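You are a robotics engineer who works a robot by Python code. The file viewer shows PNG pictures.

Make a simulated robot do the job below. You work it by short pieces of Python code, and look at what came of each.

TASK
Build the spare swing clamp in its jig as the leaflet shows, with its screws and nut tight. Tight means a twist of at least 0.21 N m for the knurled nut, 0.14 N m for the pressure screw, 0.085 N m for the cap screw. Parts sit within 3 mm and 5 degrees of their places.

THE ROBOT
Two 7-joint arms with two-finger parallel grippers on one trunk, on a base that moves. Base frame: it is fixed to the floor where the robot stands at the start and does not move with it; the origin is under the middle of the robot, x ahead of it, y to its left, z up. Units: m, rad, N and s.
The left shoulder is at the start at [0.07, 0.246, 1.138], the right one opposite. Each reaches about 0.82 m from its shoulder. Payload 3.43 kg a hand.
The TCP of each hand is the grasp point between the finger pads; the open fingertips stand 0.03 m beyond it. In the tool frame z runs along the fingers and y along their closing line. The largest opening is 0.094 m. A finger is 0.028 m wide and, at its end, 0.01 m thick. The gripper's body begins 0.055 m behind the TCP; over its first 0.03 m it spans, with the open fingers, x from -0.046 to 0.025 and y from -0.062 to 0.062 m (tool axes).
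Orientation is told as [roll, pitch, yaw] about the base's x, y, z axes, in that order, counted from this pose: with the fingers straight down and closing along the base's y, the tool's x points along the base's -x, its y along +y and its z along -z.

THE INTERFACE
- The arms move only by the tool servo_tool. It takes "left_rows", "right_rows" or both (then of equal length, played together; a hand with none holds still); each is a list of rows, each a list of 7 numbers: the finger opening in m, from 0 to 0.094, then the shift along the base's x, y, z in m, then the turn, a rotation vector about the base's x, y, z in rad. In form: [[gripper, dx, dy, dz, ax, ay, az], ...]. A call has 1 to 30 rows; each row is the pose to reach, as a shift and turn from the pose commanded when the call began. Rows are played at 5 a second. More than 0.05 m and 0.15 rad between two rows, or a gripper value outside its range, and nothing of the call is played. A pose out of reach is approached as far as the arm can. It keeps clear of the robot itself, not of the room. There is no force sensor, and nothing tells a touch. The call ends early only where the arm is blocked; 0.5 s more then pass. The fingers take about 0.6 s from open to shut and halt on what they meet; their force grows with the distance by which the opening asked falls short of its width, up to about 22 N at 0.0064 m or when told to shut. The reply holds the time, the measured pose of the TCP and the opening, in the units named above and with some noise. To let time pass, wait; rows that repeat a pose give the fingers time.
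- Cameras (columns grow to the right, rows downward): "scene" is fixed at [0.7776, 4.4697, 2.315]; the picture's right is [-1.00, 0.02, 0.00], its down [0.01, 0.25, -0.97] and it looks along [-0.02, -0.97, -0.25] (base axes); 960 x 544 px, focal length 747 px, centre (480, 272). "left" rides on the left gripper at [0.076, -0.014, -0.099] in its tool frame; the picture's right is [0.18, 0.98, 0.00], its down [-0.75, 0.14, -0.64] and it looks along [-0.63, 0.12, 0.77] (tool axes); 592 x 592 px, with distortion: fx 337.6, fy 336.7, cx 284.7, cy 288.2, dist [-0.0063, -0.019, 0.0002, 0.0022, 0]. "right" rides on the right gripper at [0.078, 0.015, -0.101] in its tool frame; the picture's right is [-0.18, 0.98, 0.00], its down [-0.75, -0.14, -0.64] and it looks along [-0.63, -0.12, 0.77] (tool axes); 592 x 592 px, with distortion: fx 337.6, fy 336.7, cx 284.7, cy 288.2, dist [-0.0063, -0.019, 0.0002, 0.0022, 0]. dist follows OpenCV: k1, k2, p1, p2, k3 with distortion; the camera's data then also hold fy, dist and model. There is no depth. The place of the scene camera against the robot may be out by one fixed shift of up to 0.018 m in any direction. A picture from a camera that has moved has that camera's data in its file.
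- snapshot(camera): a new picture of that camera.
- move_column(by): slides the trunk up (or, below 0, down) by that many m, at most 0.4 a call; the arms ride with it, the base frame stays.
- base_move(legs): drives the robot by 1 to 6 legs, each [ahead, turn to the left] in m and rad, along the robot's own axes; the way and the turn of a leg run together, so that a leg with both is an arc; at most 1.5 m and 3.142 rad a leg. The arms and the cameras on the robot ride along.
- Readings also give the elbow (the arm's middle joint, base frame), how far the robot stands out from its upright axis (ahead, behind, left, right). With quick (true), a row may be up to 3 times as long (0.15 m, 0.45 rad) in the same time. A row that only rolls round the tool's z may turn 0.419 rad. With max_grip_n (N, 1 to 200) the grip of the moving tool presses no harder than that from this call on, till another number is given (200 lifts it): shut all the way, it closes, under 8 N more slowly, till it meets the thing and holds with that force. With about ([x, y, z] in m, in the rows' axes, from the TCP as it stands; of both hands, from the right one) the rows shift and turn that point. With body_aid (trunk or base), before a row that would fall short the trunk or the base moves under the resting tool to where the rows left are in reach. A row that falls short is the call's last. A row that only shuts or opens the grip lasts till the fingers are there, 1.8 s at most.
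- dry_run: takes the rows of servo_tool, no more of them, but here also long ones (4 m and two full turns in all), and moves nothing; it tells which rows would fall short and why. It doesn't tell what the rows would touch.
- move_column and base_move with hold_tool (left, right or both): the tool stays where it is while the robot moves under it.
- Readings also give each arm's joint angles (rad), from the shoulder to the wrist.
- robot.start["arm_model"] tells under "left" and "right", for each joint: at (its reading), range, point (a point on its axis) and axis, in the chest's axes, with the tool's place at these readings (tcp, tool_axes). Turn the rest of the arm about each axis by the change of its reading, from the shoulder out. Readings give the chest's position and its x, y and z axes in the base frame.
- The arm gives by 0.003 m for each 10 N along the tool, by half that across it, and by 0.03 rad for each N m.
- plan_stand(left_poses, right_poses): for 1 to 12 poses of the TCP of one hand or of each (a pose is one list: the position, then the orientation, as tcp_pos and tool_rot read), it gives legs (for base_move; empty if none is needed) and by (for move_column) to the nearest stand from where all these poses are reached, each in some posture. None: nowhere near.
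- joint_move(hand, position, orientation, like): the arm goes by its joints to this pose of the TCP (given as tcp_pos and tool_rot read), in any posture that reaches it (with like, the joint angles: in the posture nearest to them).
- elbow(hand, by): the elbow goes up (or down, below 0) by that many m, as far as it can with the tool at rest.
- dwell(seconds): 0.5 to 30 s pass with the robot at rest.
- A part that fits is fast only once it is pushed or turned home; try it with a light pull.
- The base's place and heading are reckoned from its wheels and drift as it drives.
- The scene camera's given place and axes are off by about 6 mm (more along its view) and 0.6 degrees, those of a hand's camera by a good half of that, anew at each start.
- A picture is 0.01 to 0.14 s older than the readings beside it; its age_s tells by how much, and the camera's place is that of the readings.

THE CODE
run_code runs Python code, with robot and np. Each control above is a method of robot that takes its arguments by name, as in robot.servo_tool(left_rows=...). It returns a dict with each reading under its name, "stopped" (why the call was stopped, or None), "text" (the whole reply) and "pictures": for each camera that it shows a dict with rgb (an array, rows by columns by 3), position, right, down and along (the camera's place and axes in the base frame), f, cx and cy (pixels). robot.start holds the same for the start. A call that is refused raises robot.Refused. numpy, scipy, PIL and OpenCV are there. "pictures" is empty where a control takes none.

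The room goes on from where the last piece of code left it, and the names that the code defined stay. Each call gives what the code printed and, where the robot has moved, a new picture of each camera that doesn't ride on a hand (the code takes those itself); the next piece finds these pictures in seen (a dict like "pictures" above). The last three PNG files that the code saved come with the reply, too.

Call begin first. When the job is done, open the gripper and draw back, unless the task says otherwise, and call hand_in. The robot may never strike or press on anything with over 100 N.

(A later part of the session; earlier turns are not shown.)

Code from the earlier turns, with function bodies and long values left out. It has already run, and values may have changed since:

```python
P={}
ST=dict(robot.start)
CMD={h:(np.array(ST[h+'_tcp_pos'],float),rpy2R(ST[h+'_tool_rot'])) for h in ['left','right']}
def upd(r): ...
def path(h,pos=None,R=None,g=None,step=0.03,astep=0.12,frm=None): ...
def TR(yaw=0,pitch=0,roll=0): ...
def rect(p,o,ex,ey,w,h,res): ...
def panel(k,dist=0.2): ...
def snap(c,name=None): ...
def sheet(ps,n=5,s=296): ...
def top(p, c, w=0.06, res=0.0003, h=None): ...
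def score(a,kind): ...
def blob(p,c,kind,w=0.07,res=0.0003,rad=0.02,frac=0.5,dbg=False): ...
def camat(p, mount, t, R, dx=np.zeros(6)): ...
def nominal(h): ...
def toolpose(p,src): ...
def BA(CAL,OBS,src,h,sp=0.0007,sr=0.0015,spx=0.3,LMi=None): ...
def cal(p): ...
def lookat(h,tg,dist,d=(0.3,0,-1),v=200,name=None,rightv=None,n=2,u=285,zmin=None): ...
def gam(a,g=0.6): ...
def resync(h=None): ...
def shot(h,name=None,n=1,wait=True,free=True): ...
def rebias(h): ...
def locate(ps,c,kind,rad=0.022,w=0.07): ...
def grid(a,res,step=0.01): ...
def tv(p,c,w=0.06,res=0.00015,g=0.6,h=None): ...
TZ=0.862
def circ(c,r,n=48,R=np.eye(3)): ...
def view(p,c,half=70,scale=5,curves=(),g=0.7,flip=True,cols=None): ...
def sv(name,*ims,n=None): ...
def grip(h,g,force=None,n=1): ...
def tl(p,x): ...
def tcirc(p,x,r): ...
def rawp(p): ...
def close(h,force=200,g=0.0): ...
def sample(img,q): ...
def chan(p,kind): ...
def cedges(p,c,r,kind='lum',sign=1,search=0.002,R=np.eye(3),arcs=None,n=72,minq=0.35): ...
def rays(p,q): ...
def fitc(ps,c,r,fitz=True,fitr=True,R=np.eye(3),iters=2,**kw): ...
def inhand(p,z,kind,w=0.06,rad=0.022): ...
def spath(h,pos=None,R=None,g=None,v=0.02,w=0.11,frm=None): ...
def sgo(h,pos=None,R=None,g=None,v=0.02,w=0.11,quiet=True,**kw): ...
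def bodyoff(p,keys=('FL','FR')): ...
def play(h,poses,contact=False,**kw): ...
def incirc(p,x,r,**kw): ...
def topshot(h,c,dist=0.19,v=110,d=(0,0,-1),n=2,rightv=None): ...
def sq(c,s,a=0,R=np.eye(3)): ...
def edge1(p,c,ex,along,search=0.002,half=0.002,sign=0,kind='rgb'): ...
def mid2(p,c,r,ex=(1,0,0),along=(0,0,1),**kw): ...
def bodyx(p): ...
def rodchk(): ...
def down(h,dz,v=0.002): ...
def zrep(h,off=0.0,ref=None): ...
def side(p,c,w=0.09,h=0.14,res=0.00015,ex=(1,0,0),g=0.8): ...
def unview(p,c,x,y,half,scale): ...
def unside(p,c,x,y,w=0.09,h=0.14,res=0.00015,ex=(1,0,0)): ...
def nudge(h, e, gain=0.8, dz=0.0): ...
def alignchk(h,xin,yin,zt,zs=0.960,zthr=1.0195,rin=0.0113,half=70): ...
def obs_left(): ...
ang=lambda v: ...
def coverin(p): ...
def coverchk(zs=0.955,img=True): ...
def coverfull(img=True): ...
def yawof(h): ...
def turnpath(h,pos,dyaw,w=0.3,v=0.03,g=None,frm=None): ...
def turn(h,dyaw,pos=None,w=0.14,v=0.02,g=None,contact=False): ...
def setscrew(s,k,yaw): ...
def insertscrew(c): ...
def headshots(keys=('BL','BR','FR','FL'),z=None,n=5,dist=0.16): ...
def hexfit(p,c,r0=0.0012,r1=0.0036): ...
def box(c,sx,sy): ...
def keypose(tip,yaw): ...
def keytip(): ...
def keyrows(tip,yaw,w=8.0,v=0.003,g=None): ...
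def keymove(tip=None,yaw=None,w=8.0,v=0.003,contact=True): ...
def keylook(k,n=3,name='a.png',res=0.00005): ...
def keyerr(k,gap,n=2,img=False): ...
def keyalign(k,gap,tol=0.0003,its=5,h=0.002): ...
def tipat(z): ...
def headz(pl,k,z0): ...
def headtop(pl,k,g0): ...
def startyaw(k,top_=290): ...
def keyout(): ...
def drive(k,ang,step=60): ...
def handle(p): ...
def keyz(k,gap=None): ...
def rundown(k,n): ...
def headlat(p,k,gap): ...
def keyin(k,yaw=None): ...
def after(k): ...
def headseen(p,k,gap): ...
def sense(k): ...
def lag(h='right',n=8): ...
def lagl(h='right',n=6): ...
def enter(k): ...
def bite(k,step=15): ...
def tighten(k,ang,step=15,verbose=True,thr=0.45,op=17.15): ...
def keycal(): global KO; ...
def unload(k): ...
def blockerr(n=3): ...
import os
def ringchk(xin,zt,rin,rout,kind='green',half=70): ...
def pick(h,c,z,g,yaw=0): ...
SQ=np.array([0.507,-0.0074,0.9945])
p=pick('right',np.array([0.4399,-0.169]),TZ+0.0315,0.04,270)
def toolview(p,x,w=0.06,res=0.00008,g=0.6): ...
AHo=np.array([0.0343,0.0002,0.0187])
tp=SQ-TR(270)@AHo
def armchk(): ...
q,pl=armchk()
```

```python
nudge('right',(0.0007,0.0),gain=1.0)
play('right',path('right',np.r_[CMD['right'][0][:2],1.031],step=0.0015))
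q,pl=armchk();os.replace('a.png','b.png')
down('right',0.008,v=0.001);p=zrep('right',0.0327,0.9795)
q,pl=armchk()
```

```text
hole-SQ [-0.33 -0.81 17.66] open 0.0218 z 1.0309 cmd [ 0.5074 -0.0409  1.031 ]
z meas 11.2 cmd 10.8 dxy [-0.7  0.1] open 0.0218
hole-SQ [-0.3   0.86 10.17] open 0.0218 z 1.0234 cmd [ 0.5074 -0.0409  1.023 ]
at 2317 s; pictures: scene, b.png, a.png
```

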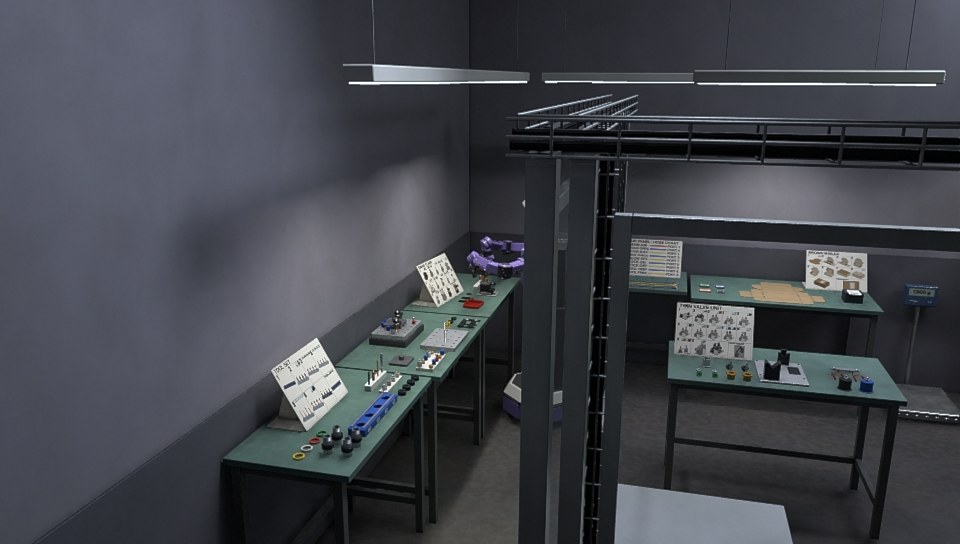

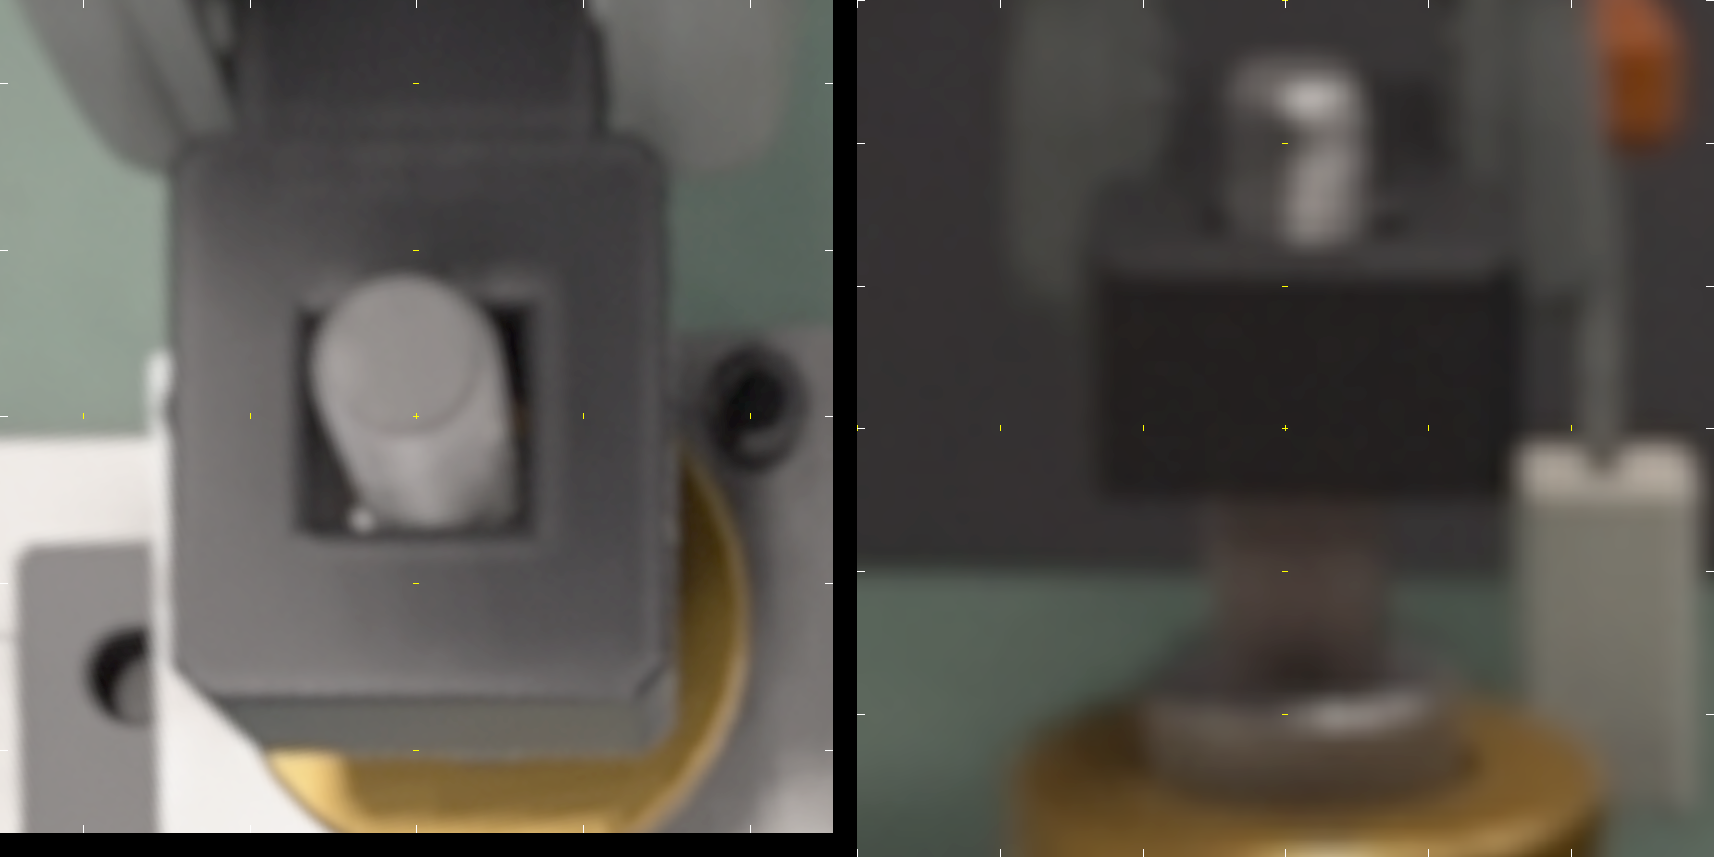

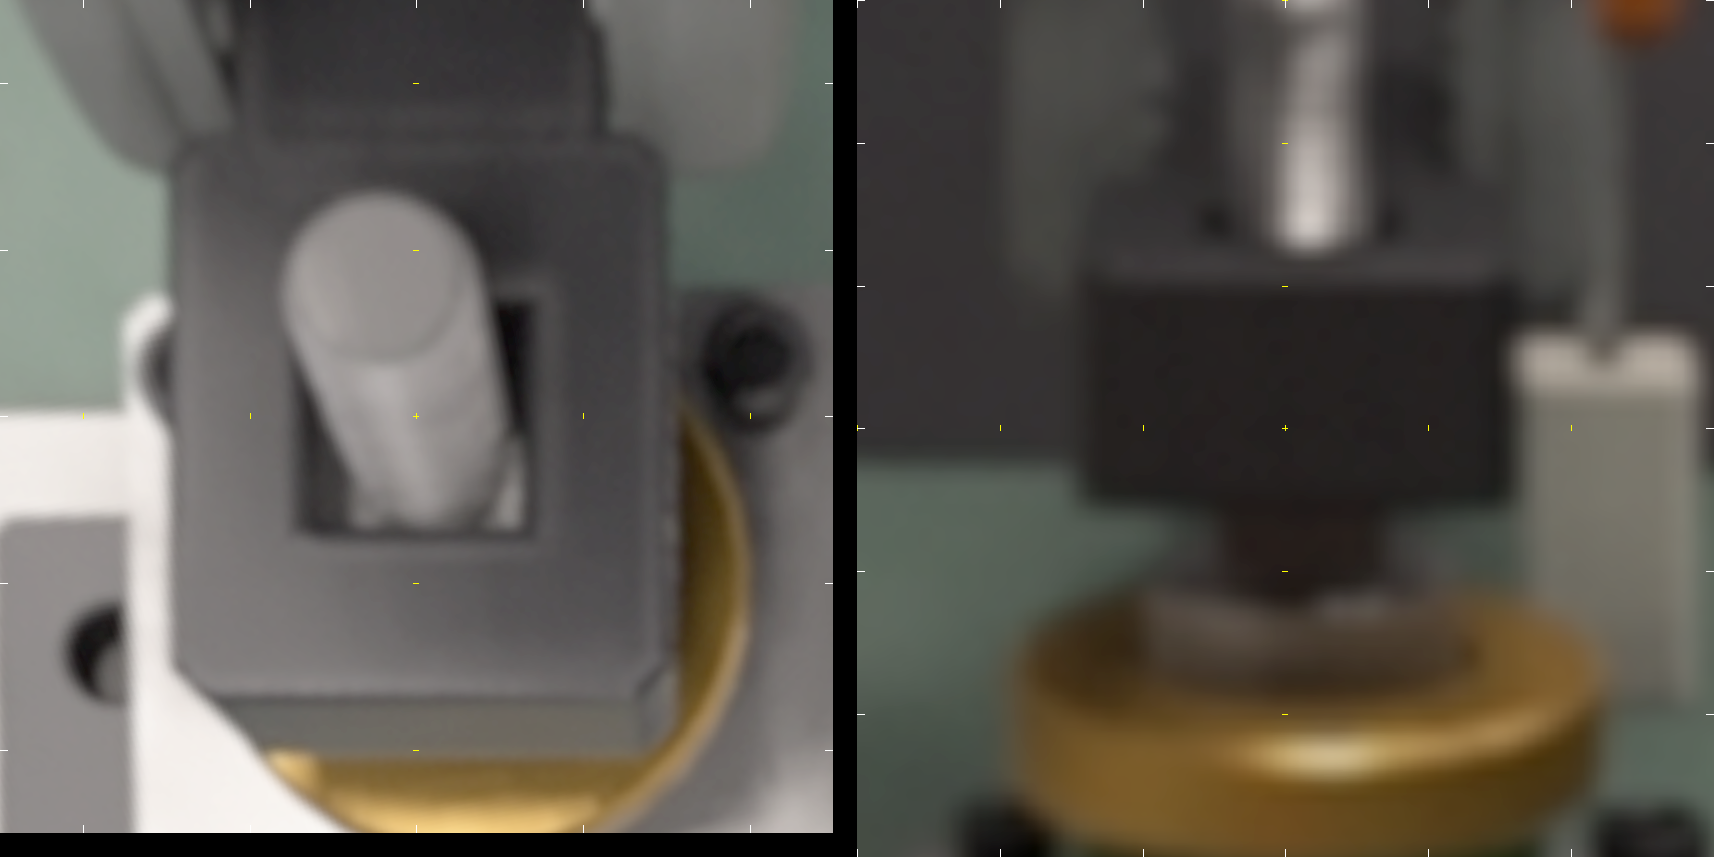

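```python
down('right',0.007,v=0.001);p=zrep('right',0.0327,0.9795)
for i in range(4):
    down('right',0.0015,v=0.001);p=zrep('right',0.0327,0.9795)
    if p['tool'][0][2]-CMD['right'][0][2]>0.0015:break
q,pl=armchk()
```

```text
z meas 3.4 cmd 3.8 dxy [-0.4 -0.4] open 0.0218
z meas 3.0 cmd 2.3 dxy [-1.8 -0. ] open 0.0218
z meas 2.6 cmd 0.8 dxy [-1.   0.1] open 0.0218
hole-SQ [-0.66  0.98  1.66] open 0.0218 z 1.0147 cmd [ 0.5074 -0.0409  1.013 ]
at 2322 s; pictures: scene, a.png
```

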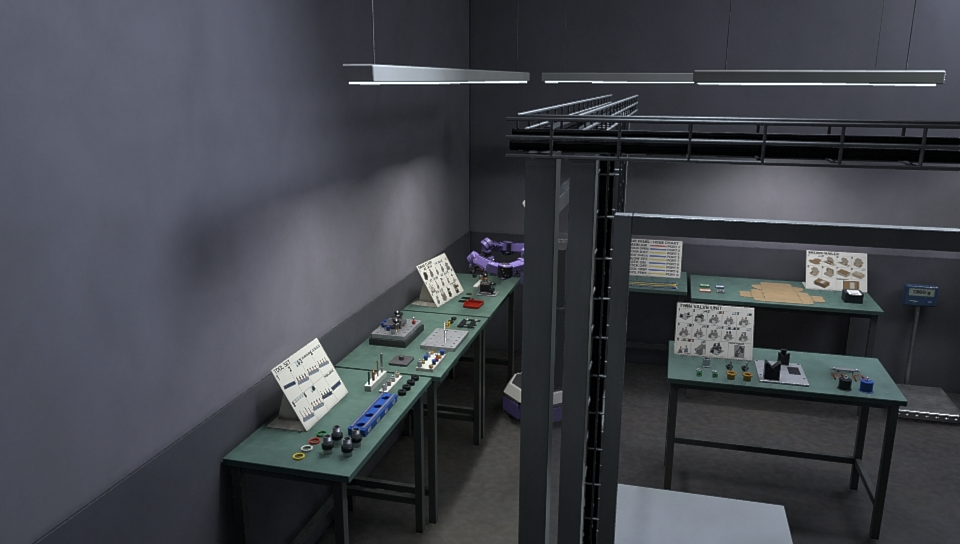

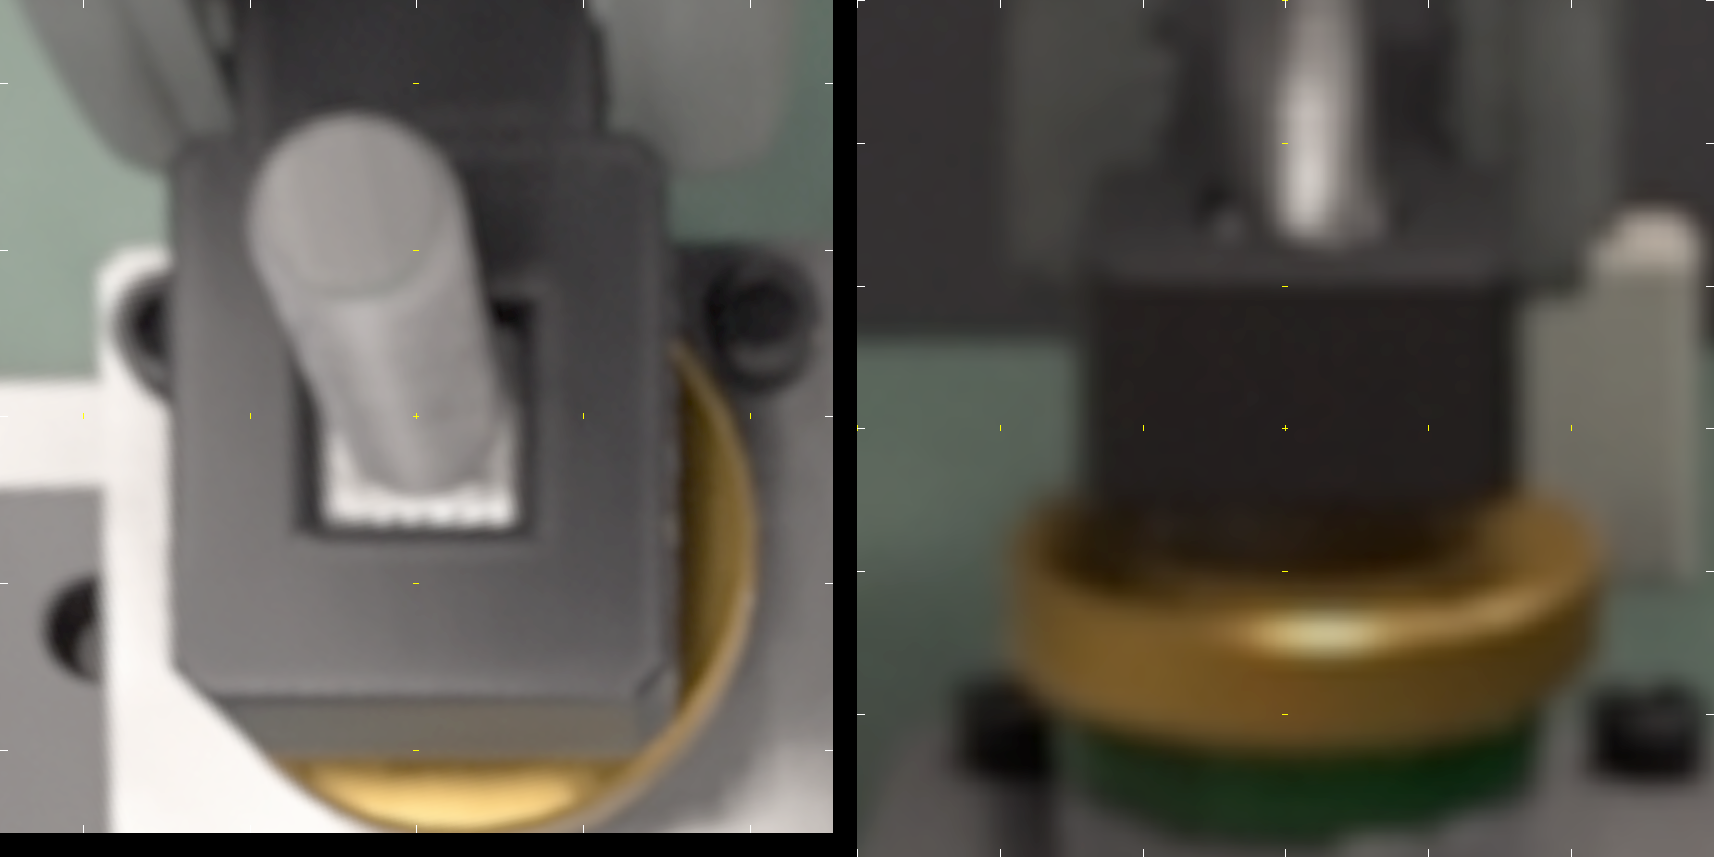

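```python
down('right',-0.001,v=0.001);grip('right',0.027);upd(robot.dwell(seconds=0.5));grip('right',0.045)
q,pl=armchk();os.replace('a.png','b.png')
sgo('right',np.r_[CMD['right'][0][:2],1.075],v=0.012)
sgo('right',[0.5074,-0.075,1.08],g=0.07,v=0.012);q=shot('right',n=4);P['arm_on']=q
sv('a.png',tv(q,np.r_[0.507,-0.03,0.995],0.12,0.00012,h=0.09),side(shot('left',n=4,wait=False,free=False),np.r_[SQ[:2],0.99],h=0.09,w=0.08,res=0.0001,ex=(-1,0,0)))
```

```text
hole-SQ [ 0.53 -0.87  0.43] open 0.0448 z 1.0136 cmd [ 0.5074 -0.0409  1.014 ]
at 2328 s; pictures: scene, b.png, a.png
```

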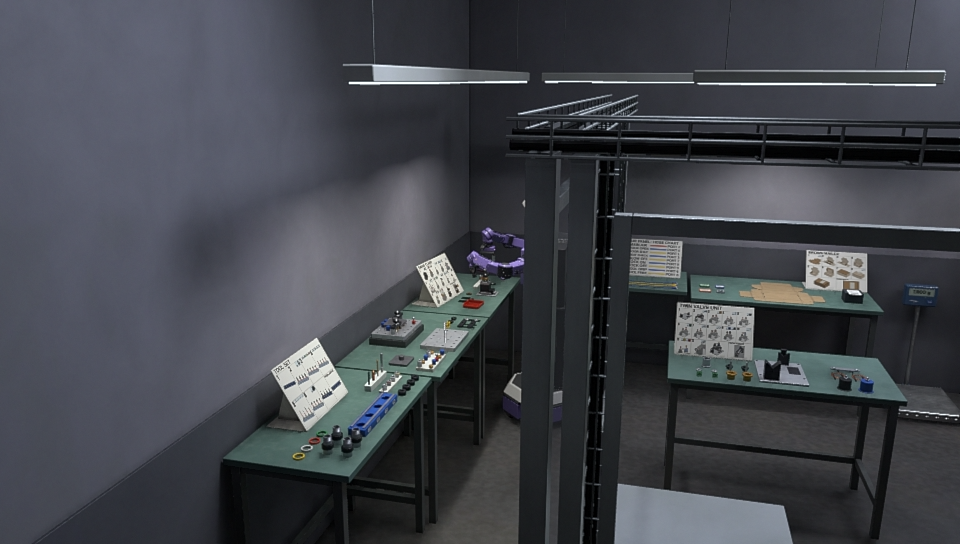

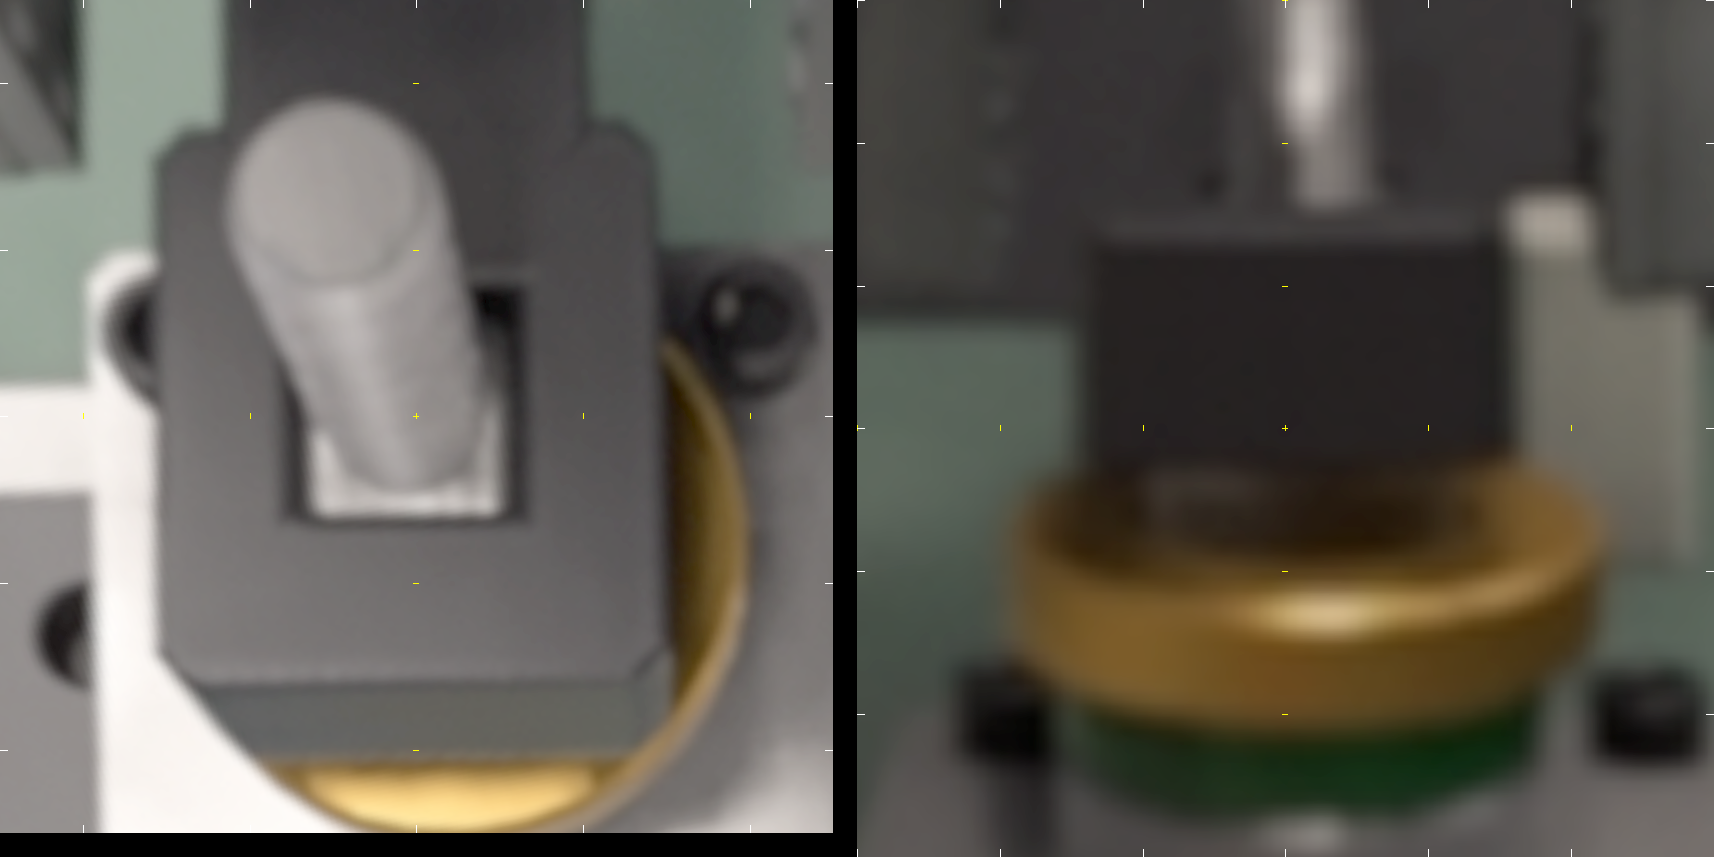

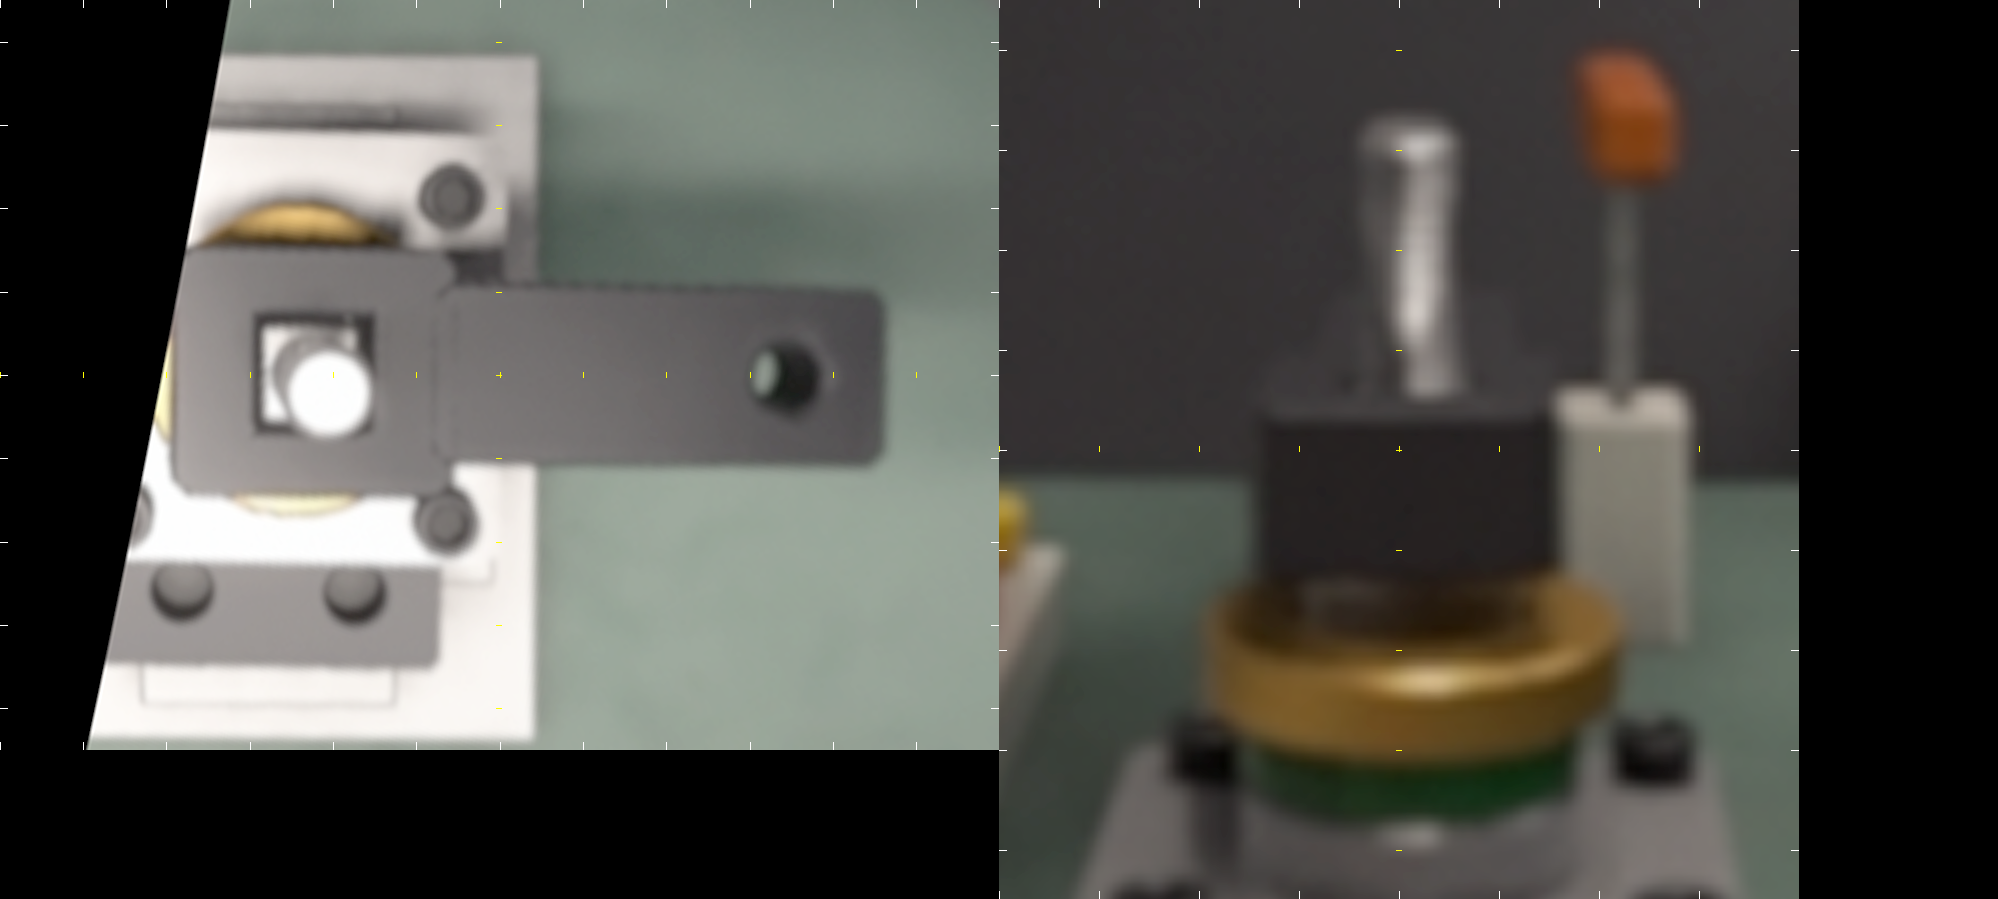

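```python
sgo('right',[0.52,-0.16,1.08],v=0.02);turn('right',-270)
W0=np.array([0.513,-0.256,0.868])
sgo('right',np.r_[W0[0]+0.06,W0[1],1.03],g=0.05,v=0.02);pw1=shot('right',n=4)
sgo('right',np.r_[W0[:2],0.945],v=0.015);pw2=shot('right',n=4)
f=fitc([pw1,pw2],W0,0.014,kind='lum',sign=0);print(f)
f2=fitc([pw1,pw2],W0,0.005,kind='lum',sign=0);print(f2)
sv('a.png',tv(pw1,W0,0.06,0.0001),tv(pw2,W0,0.06,0.0001),gam(pw2['rgb'],0.7))
```

```text
(array([ 0.5132, -0.2569,  0.8679]), np.float64(0.013888413961090858), 0.131, 133)
(array([ 0.5131, -0.2565,  0.8694]), np.float64(0.005071541968602002), 0.14, 144)
at 2344 s; pictures: scene, a.png
```

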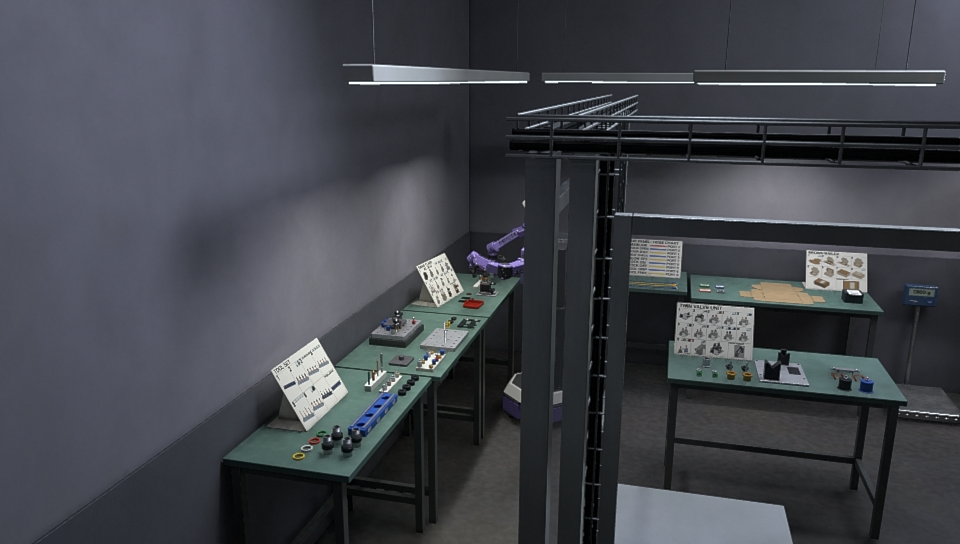

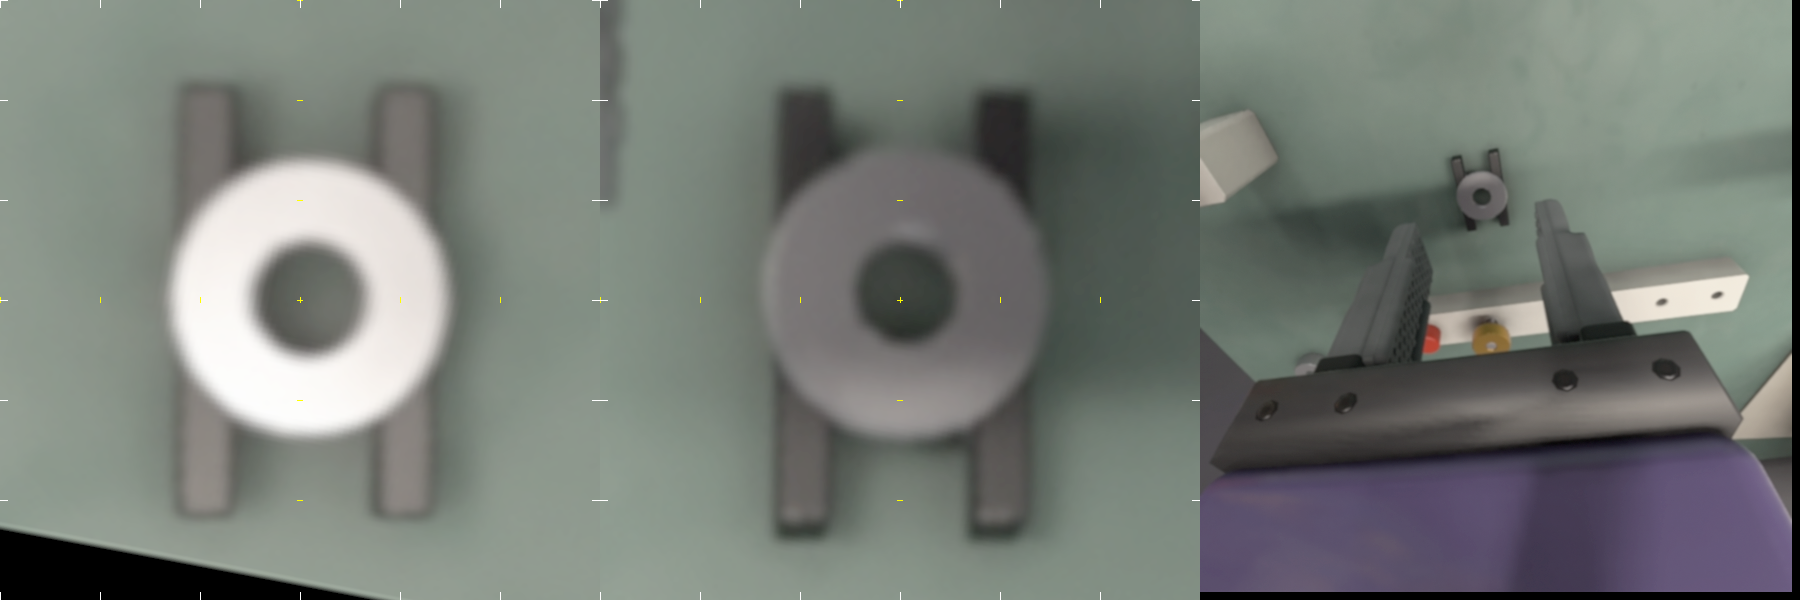

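```python
W1=np.array([0.5131,-0.2567,0.8694])
p=pick('right',W1,TZ+0.032,0.042,0)
print(incirc(p,p['tool'][1].T@(W1-p['tool'][0]),0.0052,kind='lum',sign=0))
sv('a.png',toolview(p,[0,0,0.025]))
```

```text
err above [-0.7 -0.6 -0.7]
at [ 0.5128 -0.257   0.895 ] tips above bench 3.0
(array([-0.0007,  0.0004,  0.0256]), np.float64(0.005000330310379456), 0.07, 72)
at 2348 s; pictures: scene, a.png
```

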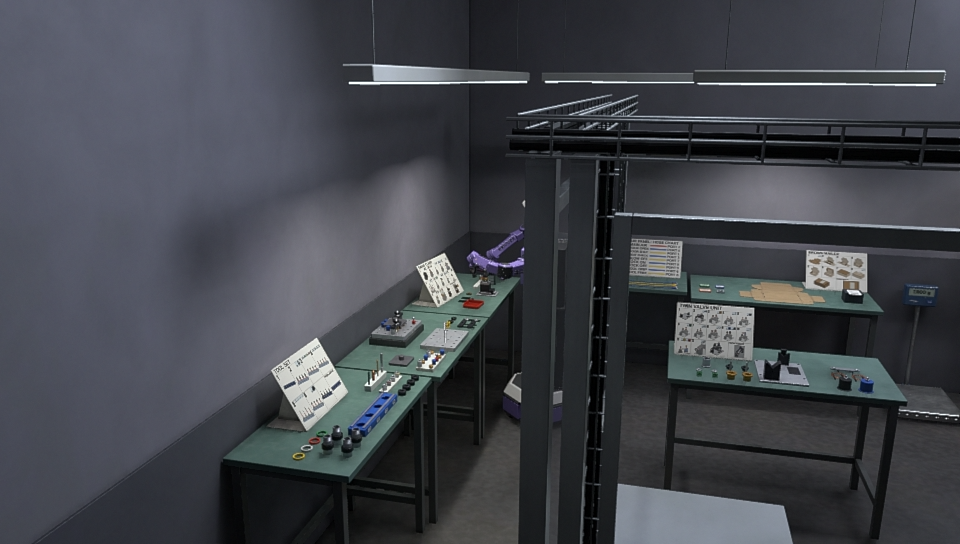

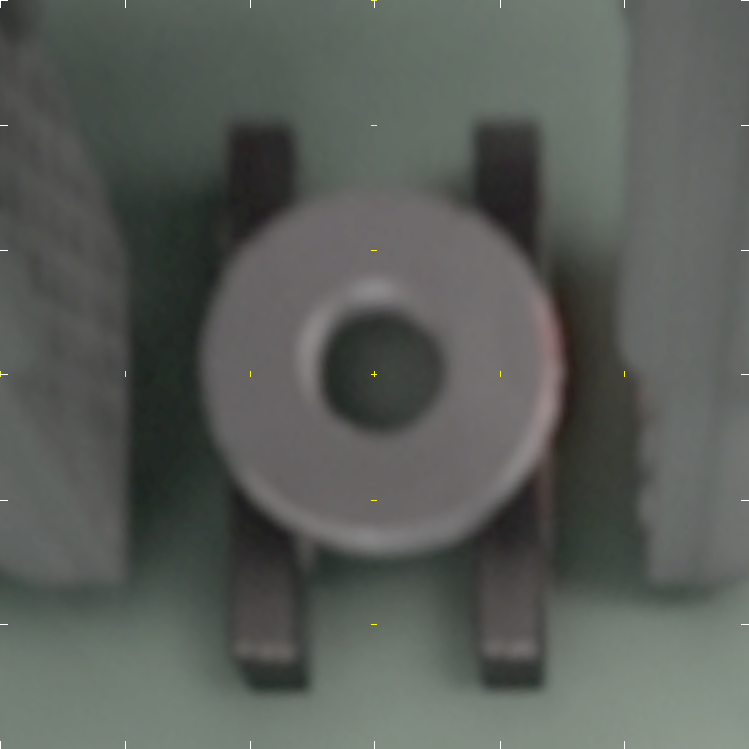

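```python
print(close('right'));p0=shot('right',n=3,free=False)
play('right',path('right',CMD['right'][0]+[0,0,0.010],step=0.0015));q=shot('right',n=4,free=False)
print(ST['right_opening'],incirc(q,[-0.0007,0,0.0256],0.005,kind='lum',sign=0))
sv('a.png',toolview(p0,[0,0,0.025],w=0.05),toolview(q,[0,0,0.025],w=0.05))
```

```text
0.027
0.027 (array([-0.0008,  0.0002,  0.0256]), np.float64(0.004906498840032628), 0.116, 72)
at 2352 s; pictures: scene, a.png
```

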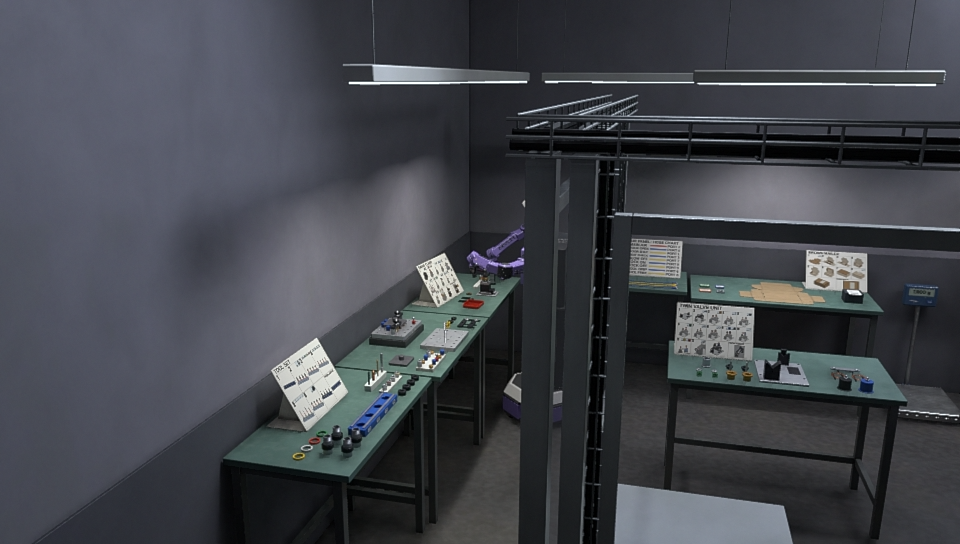

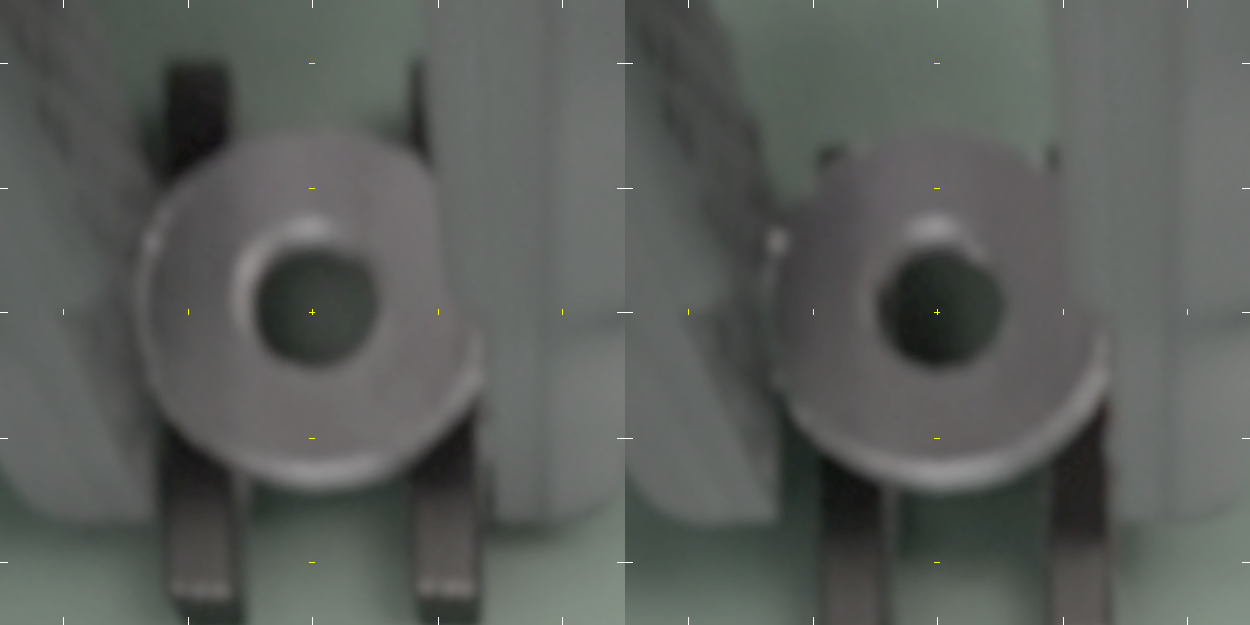

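```python
WH_=np.array([-0.0008,0.0002,0.0256])
sgo('right',np.r_[CMD['right'][0][:2],1.075],v=0.012)
TH_=np.array([0.5072,-0.0072,1.0235])
tp=TH_-TR(0)@WH_
sgo('right',np.r_[tp[:2]+[0.02,0],1.075],v=0.015)
q=shot('right',n=4,free=False);f=fitc(q,TH_,0.0046,kind='lum',sign=0,fitz=False,arcs=[(-80,80)]);print(f)
im0=view(q,TH_,50,8,[circ(f[0],f[1],24)])
sgo('right',np.r_[tp[:2],1.075],v=0.01)
play('right',path('right',np.r_[tp[:2],1.056],step=0.002))
def wchk(X=None,w=0.04):
    X=WH_ if X is None else X
    q=shot('right',n=4,free=False);pl=shot('left',n=5,wait=False,free=False);c=tl(q,X);t=q['tool'][0]
    fy=t[1]+(ST['right_opening']/2+0.007)
    fx=mid2(pl,[t[0],fy,t[2]-0.0],0.014,half=0.002,search=0.0025)
    print('part-TH',((c-TH_)*1000).round(2),'finger off',np.round(np.array(fx)*1000,2),'open',ST['right_opening'],'z',t[2].round(4),'cmd',CMD['right'][0].round(4))
    sv('a.png',toolview(q,X,w=w,res=0.00005),side(pl,np.r_[TH_[:2],c[2]-0.005],h=0.05,w=0.05,res=0.00006,ex=(-1,0,0)))
    return q,pl
q,pl=wchk();sv('b.png',im0)
```

```text
(array([ 0.5043, -0.0075,  1.0235]), np.float64(0.0053294346348323265), 0.052, 33)
part-TH [-1.6  -0.48  6.22] finger off [-0.17 30.92] open 0.027 z 1.0553 cmd [ 0.5064 -0.0074  1.056 ]
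at 2366 s; pictures: scene, a.png, b.png
```

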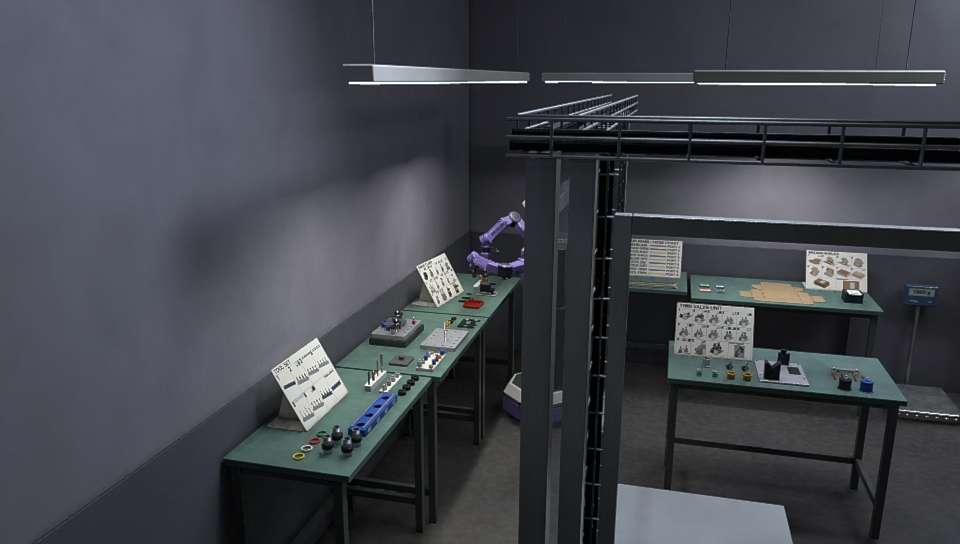

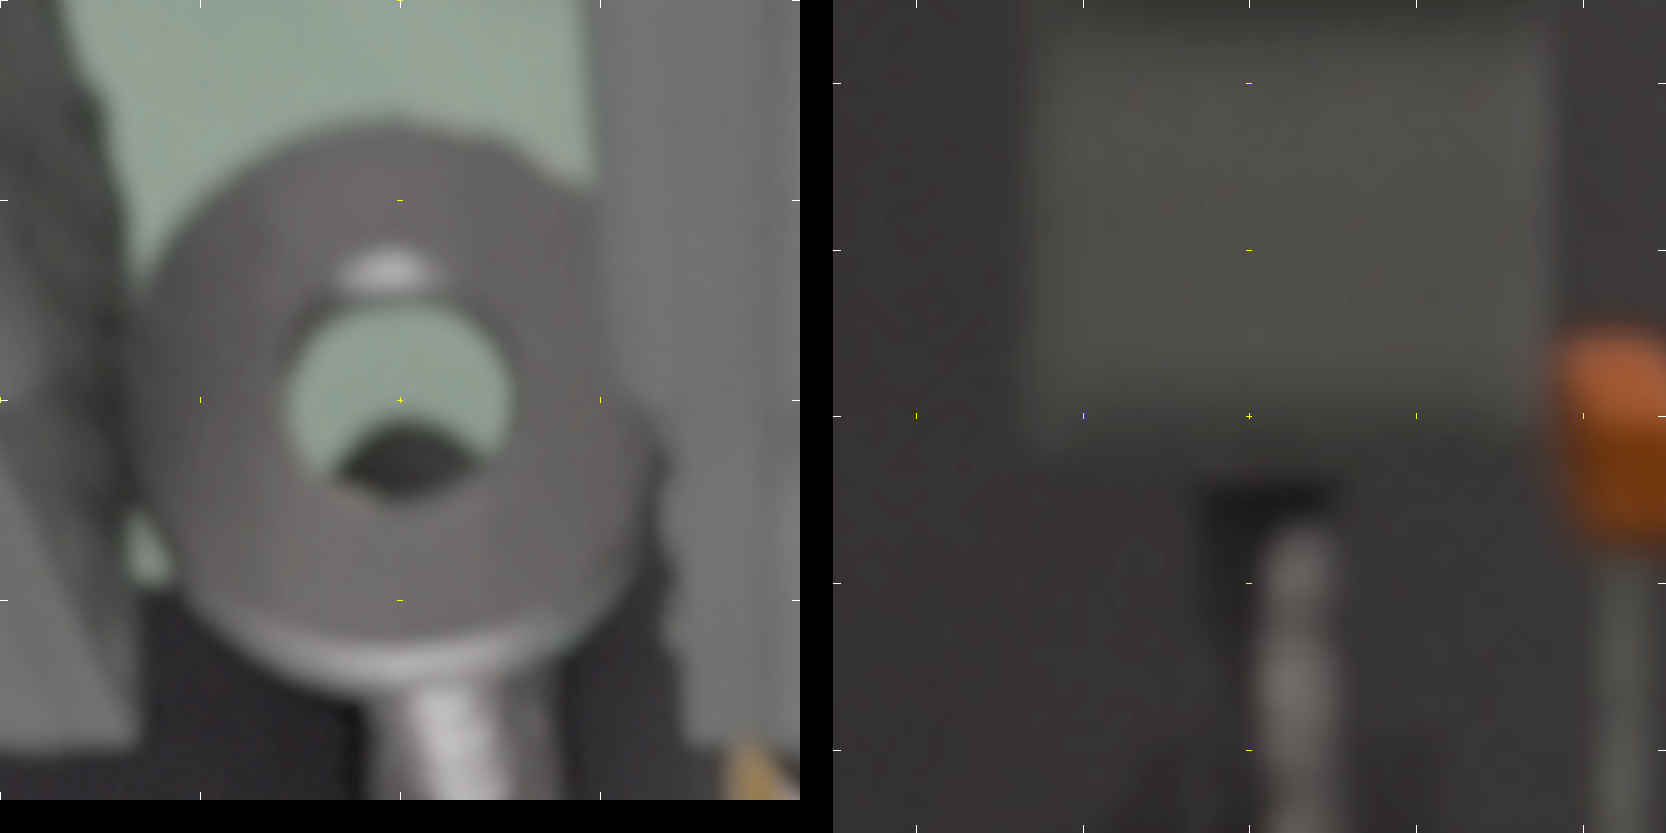

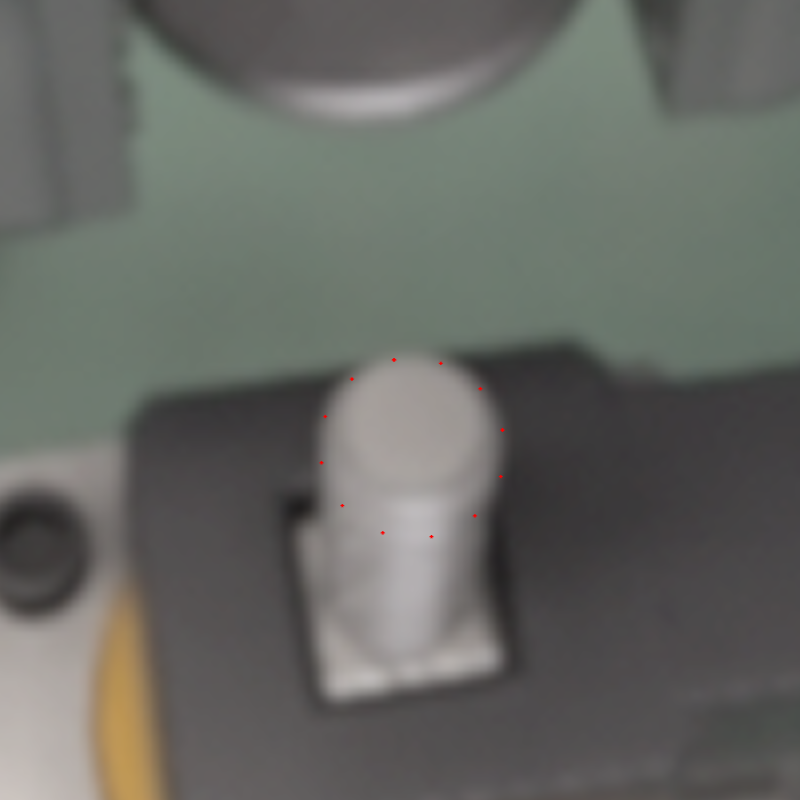

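```python
nudge('right',(0,0.0003),gain=1.0,dz=-0.004)
q,pl=wchk();os.replace('a.png','b.png')
```

```text
part-TH [-0.57 -1.07  3.18] finger off [-1.58 29.82] open 0.027 z 1.0523 cmd [ 0.5064 -0.0077  1.052 ]
at 2367 s; pictures: scene, b.png
```

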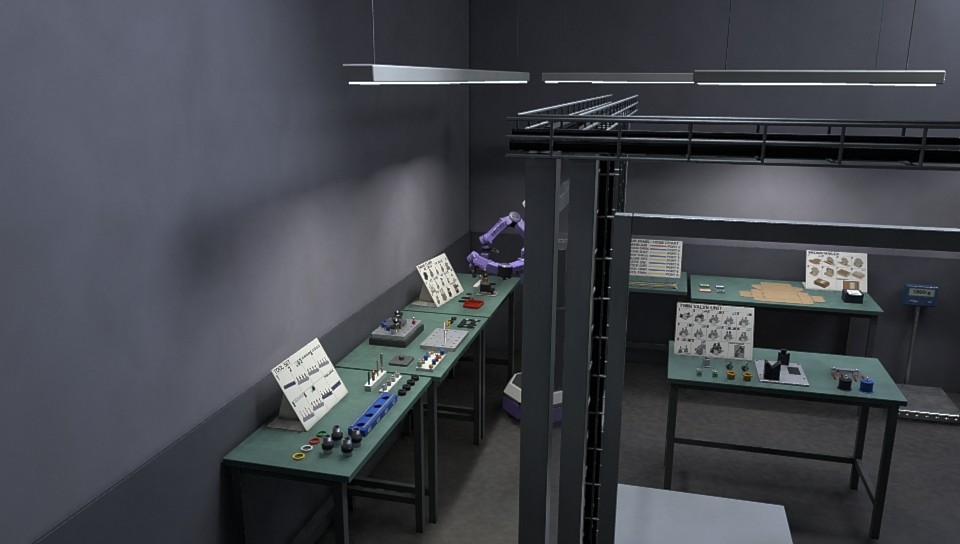

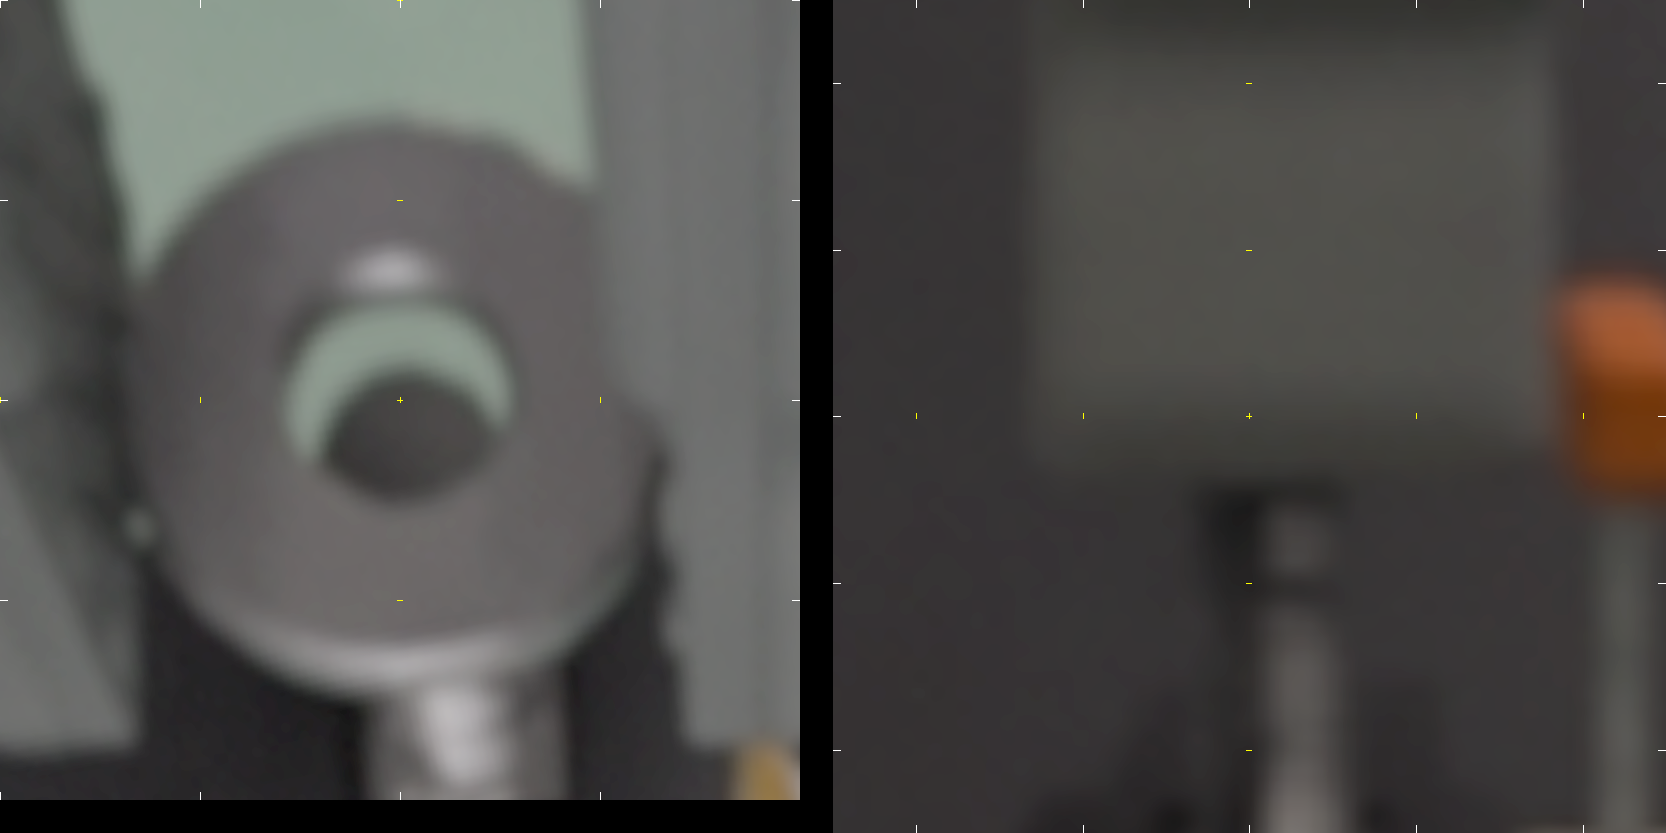

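```python
down('right',0.005,v=0.0008);q,pl=wchk();os.replace('a.png','b.png')
down('right',0.004,v=0.001);q,pl=wchk()
```

```text
part-TH [-0.72 -1.18 -2.51] finger off [-0.89 30.56] open 0.0261 z 1.0466 cmd [ 0.5064 -0.0077  1.047 ]
part-TH [-0.54 -0.65 -5.91] finger off [-1.08 29.6 ] open 0.0261 z 1.0432 cmd [ 0.5064 -0.0077  1.043 ]
at 2372 s; pictures: scene, b.png, a.png
```

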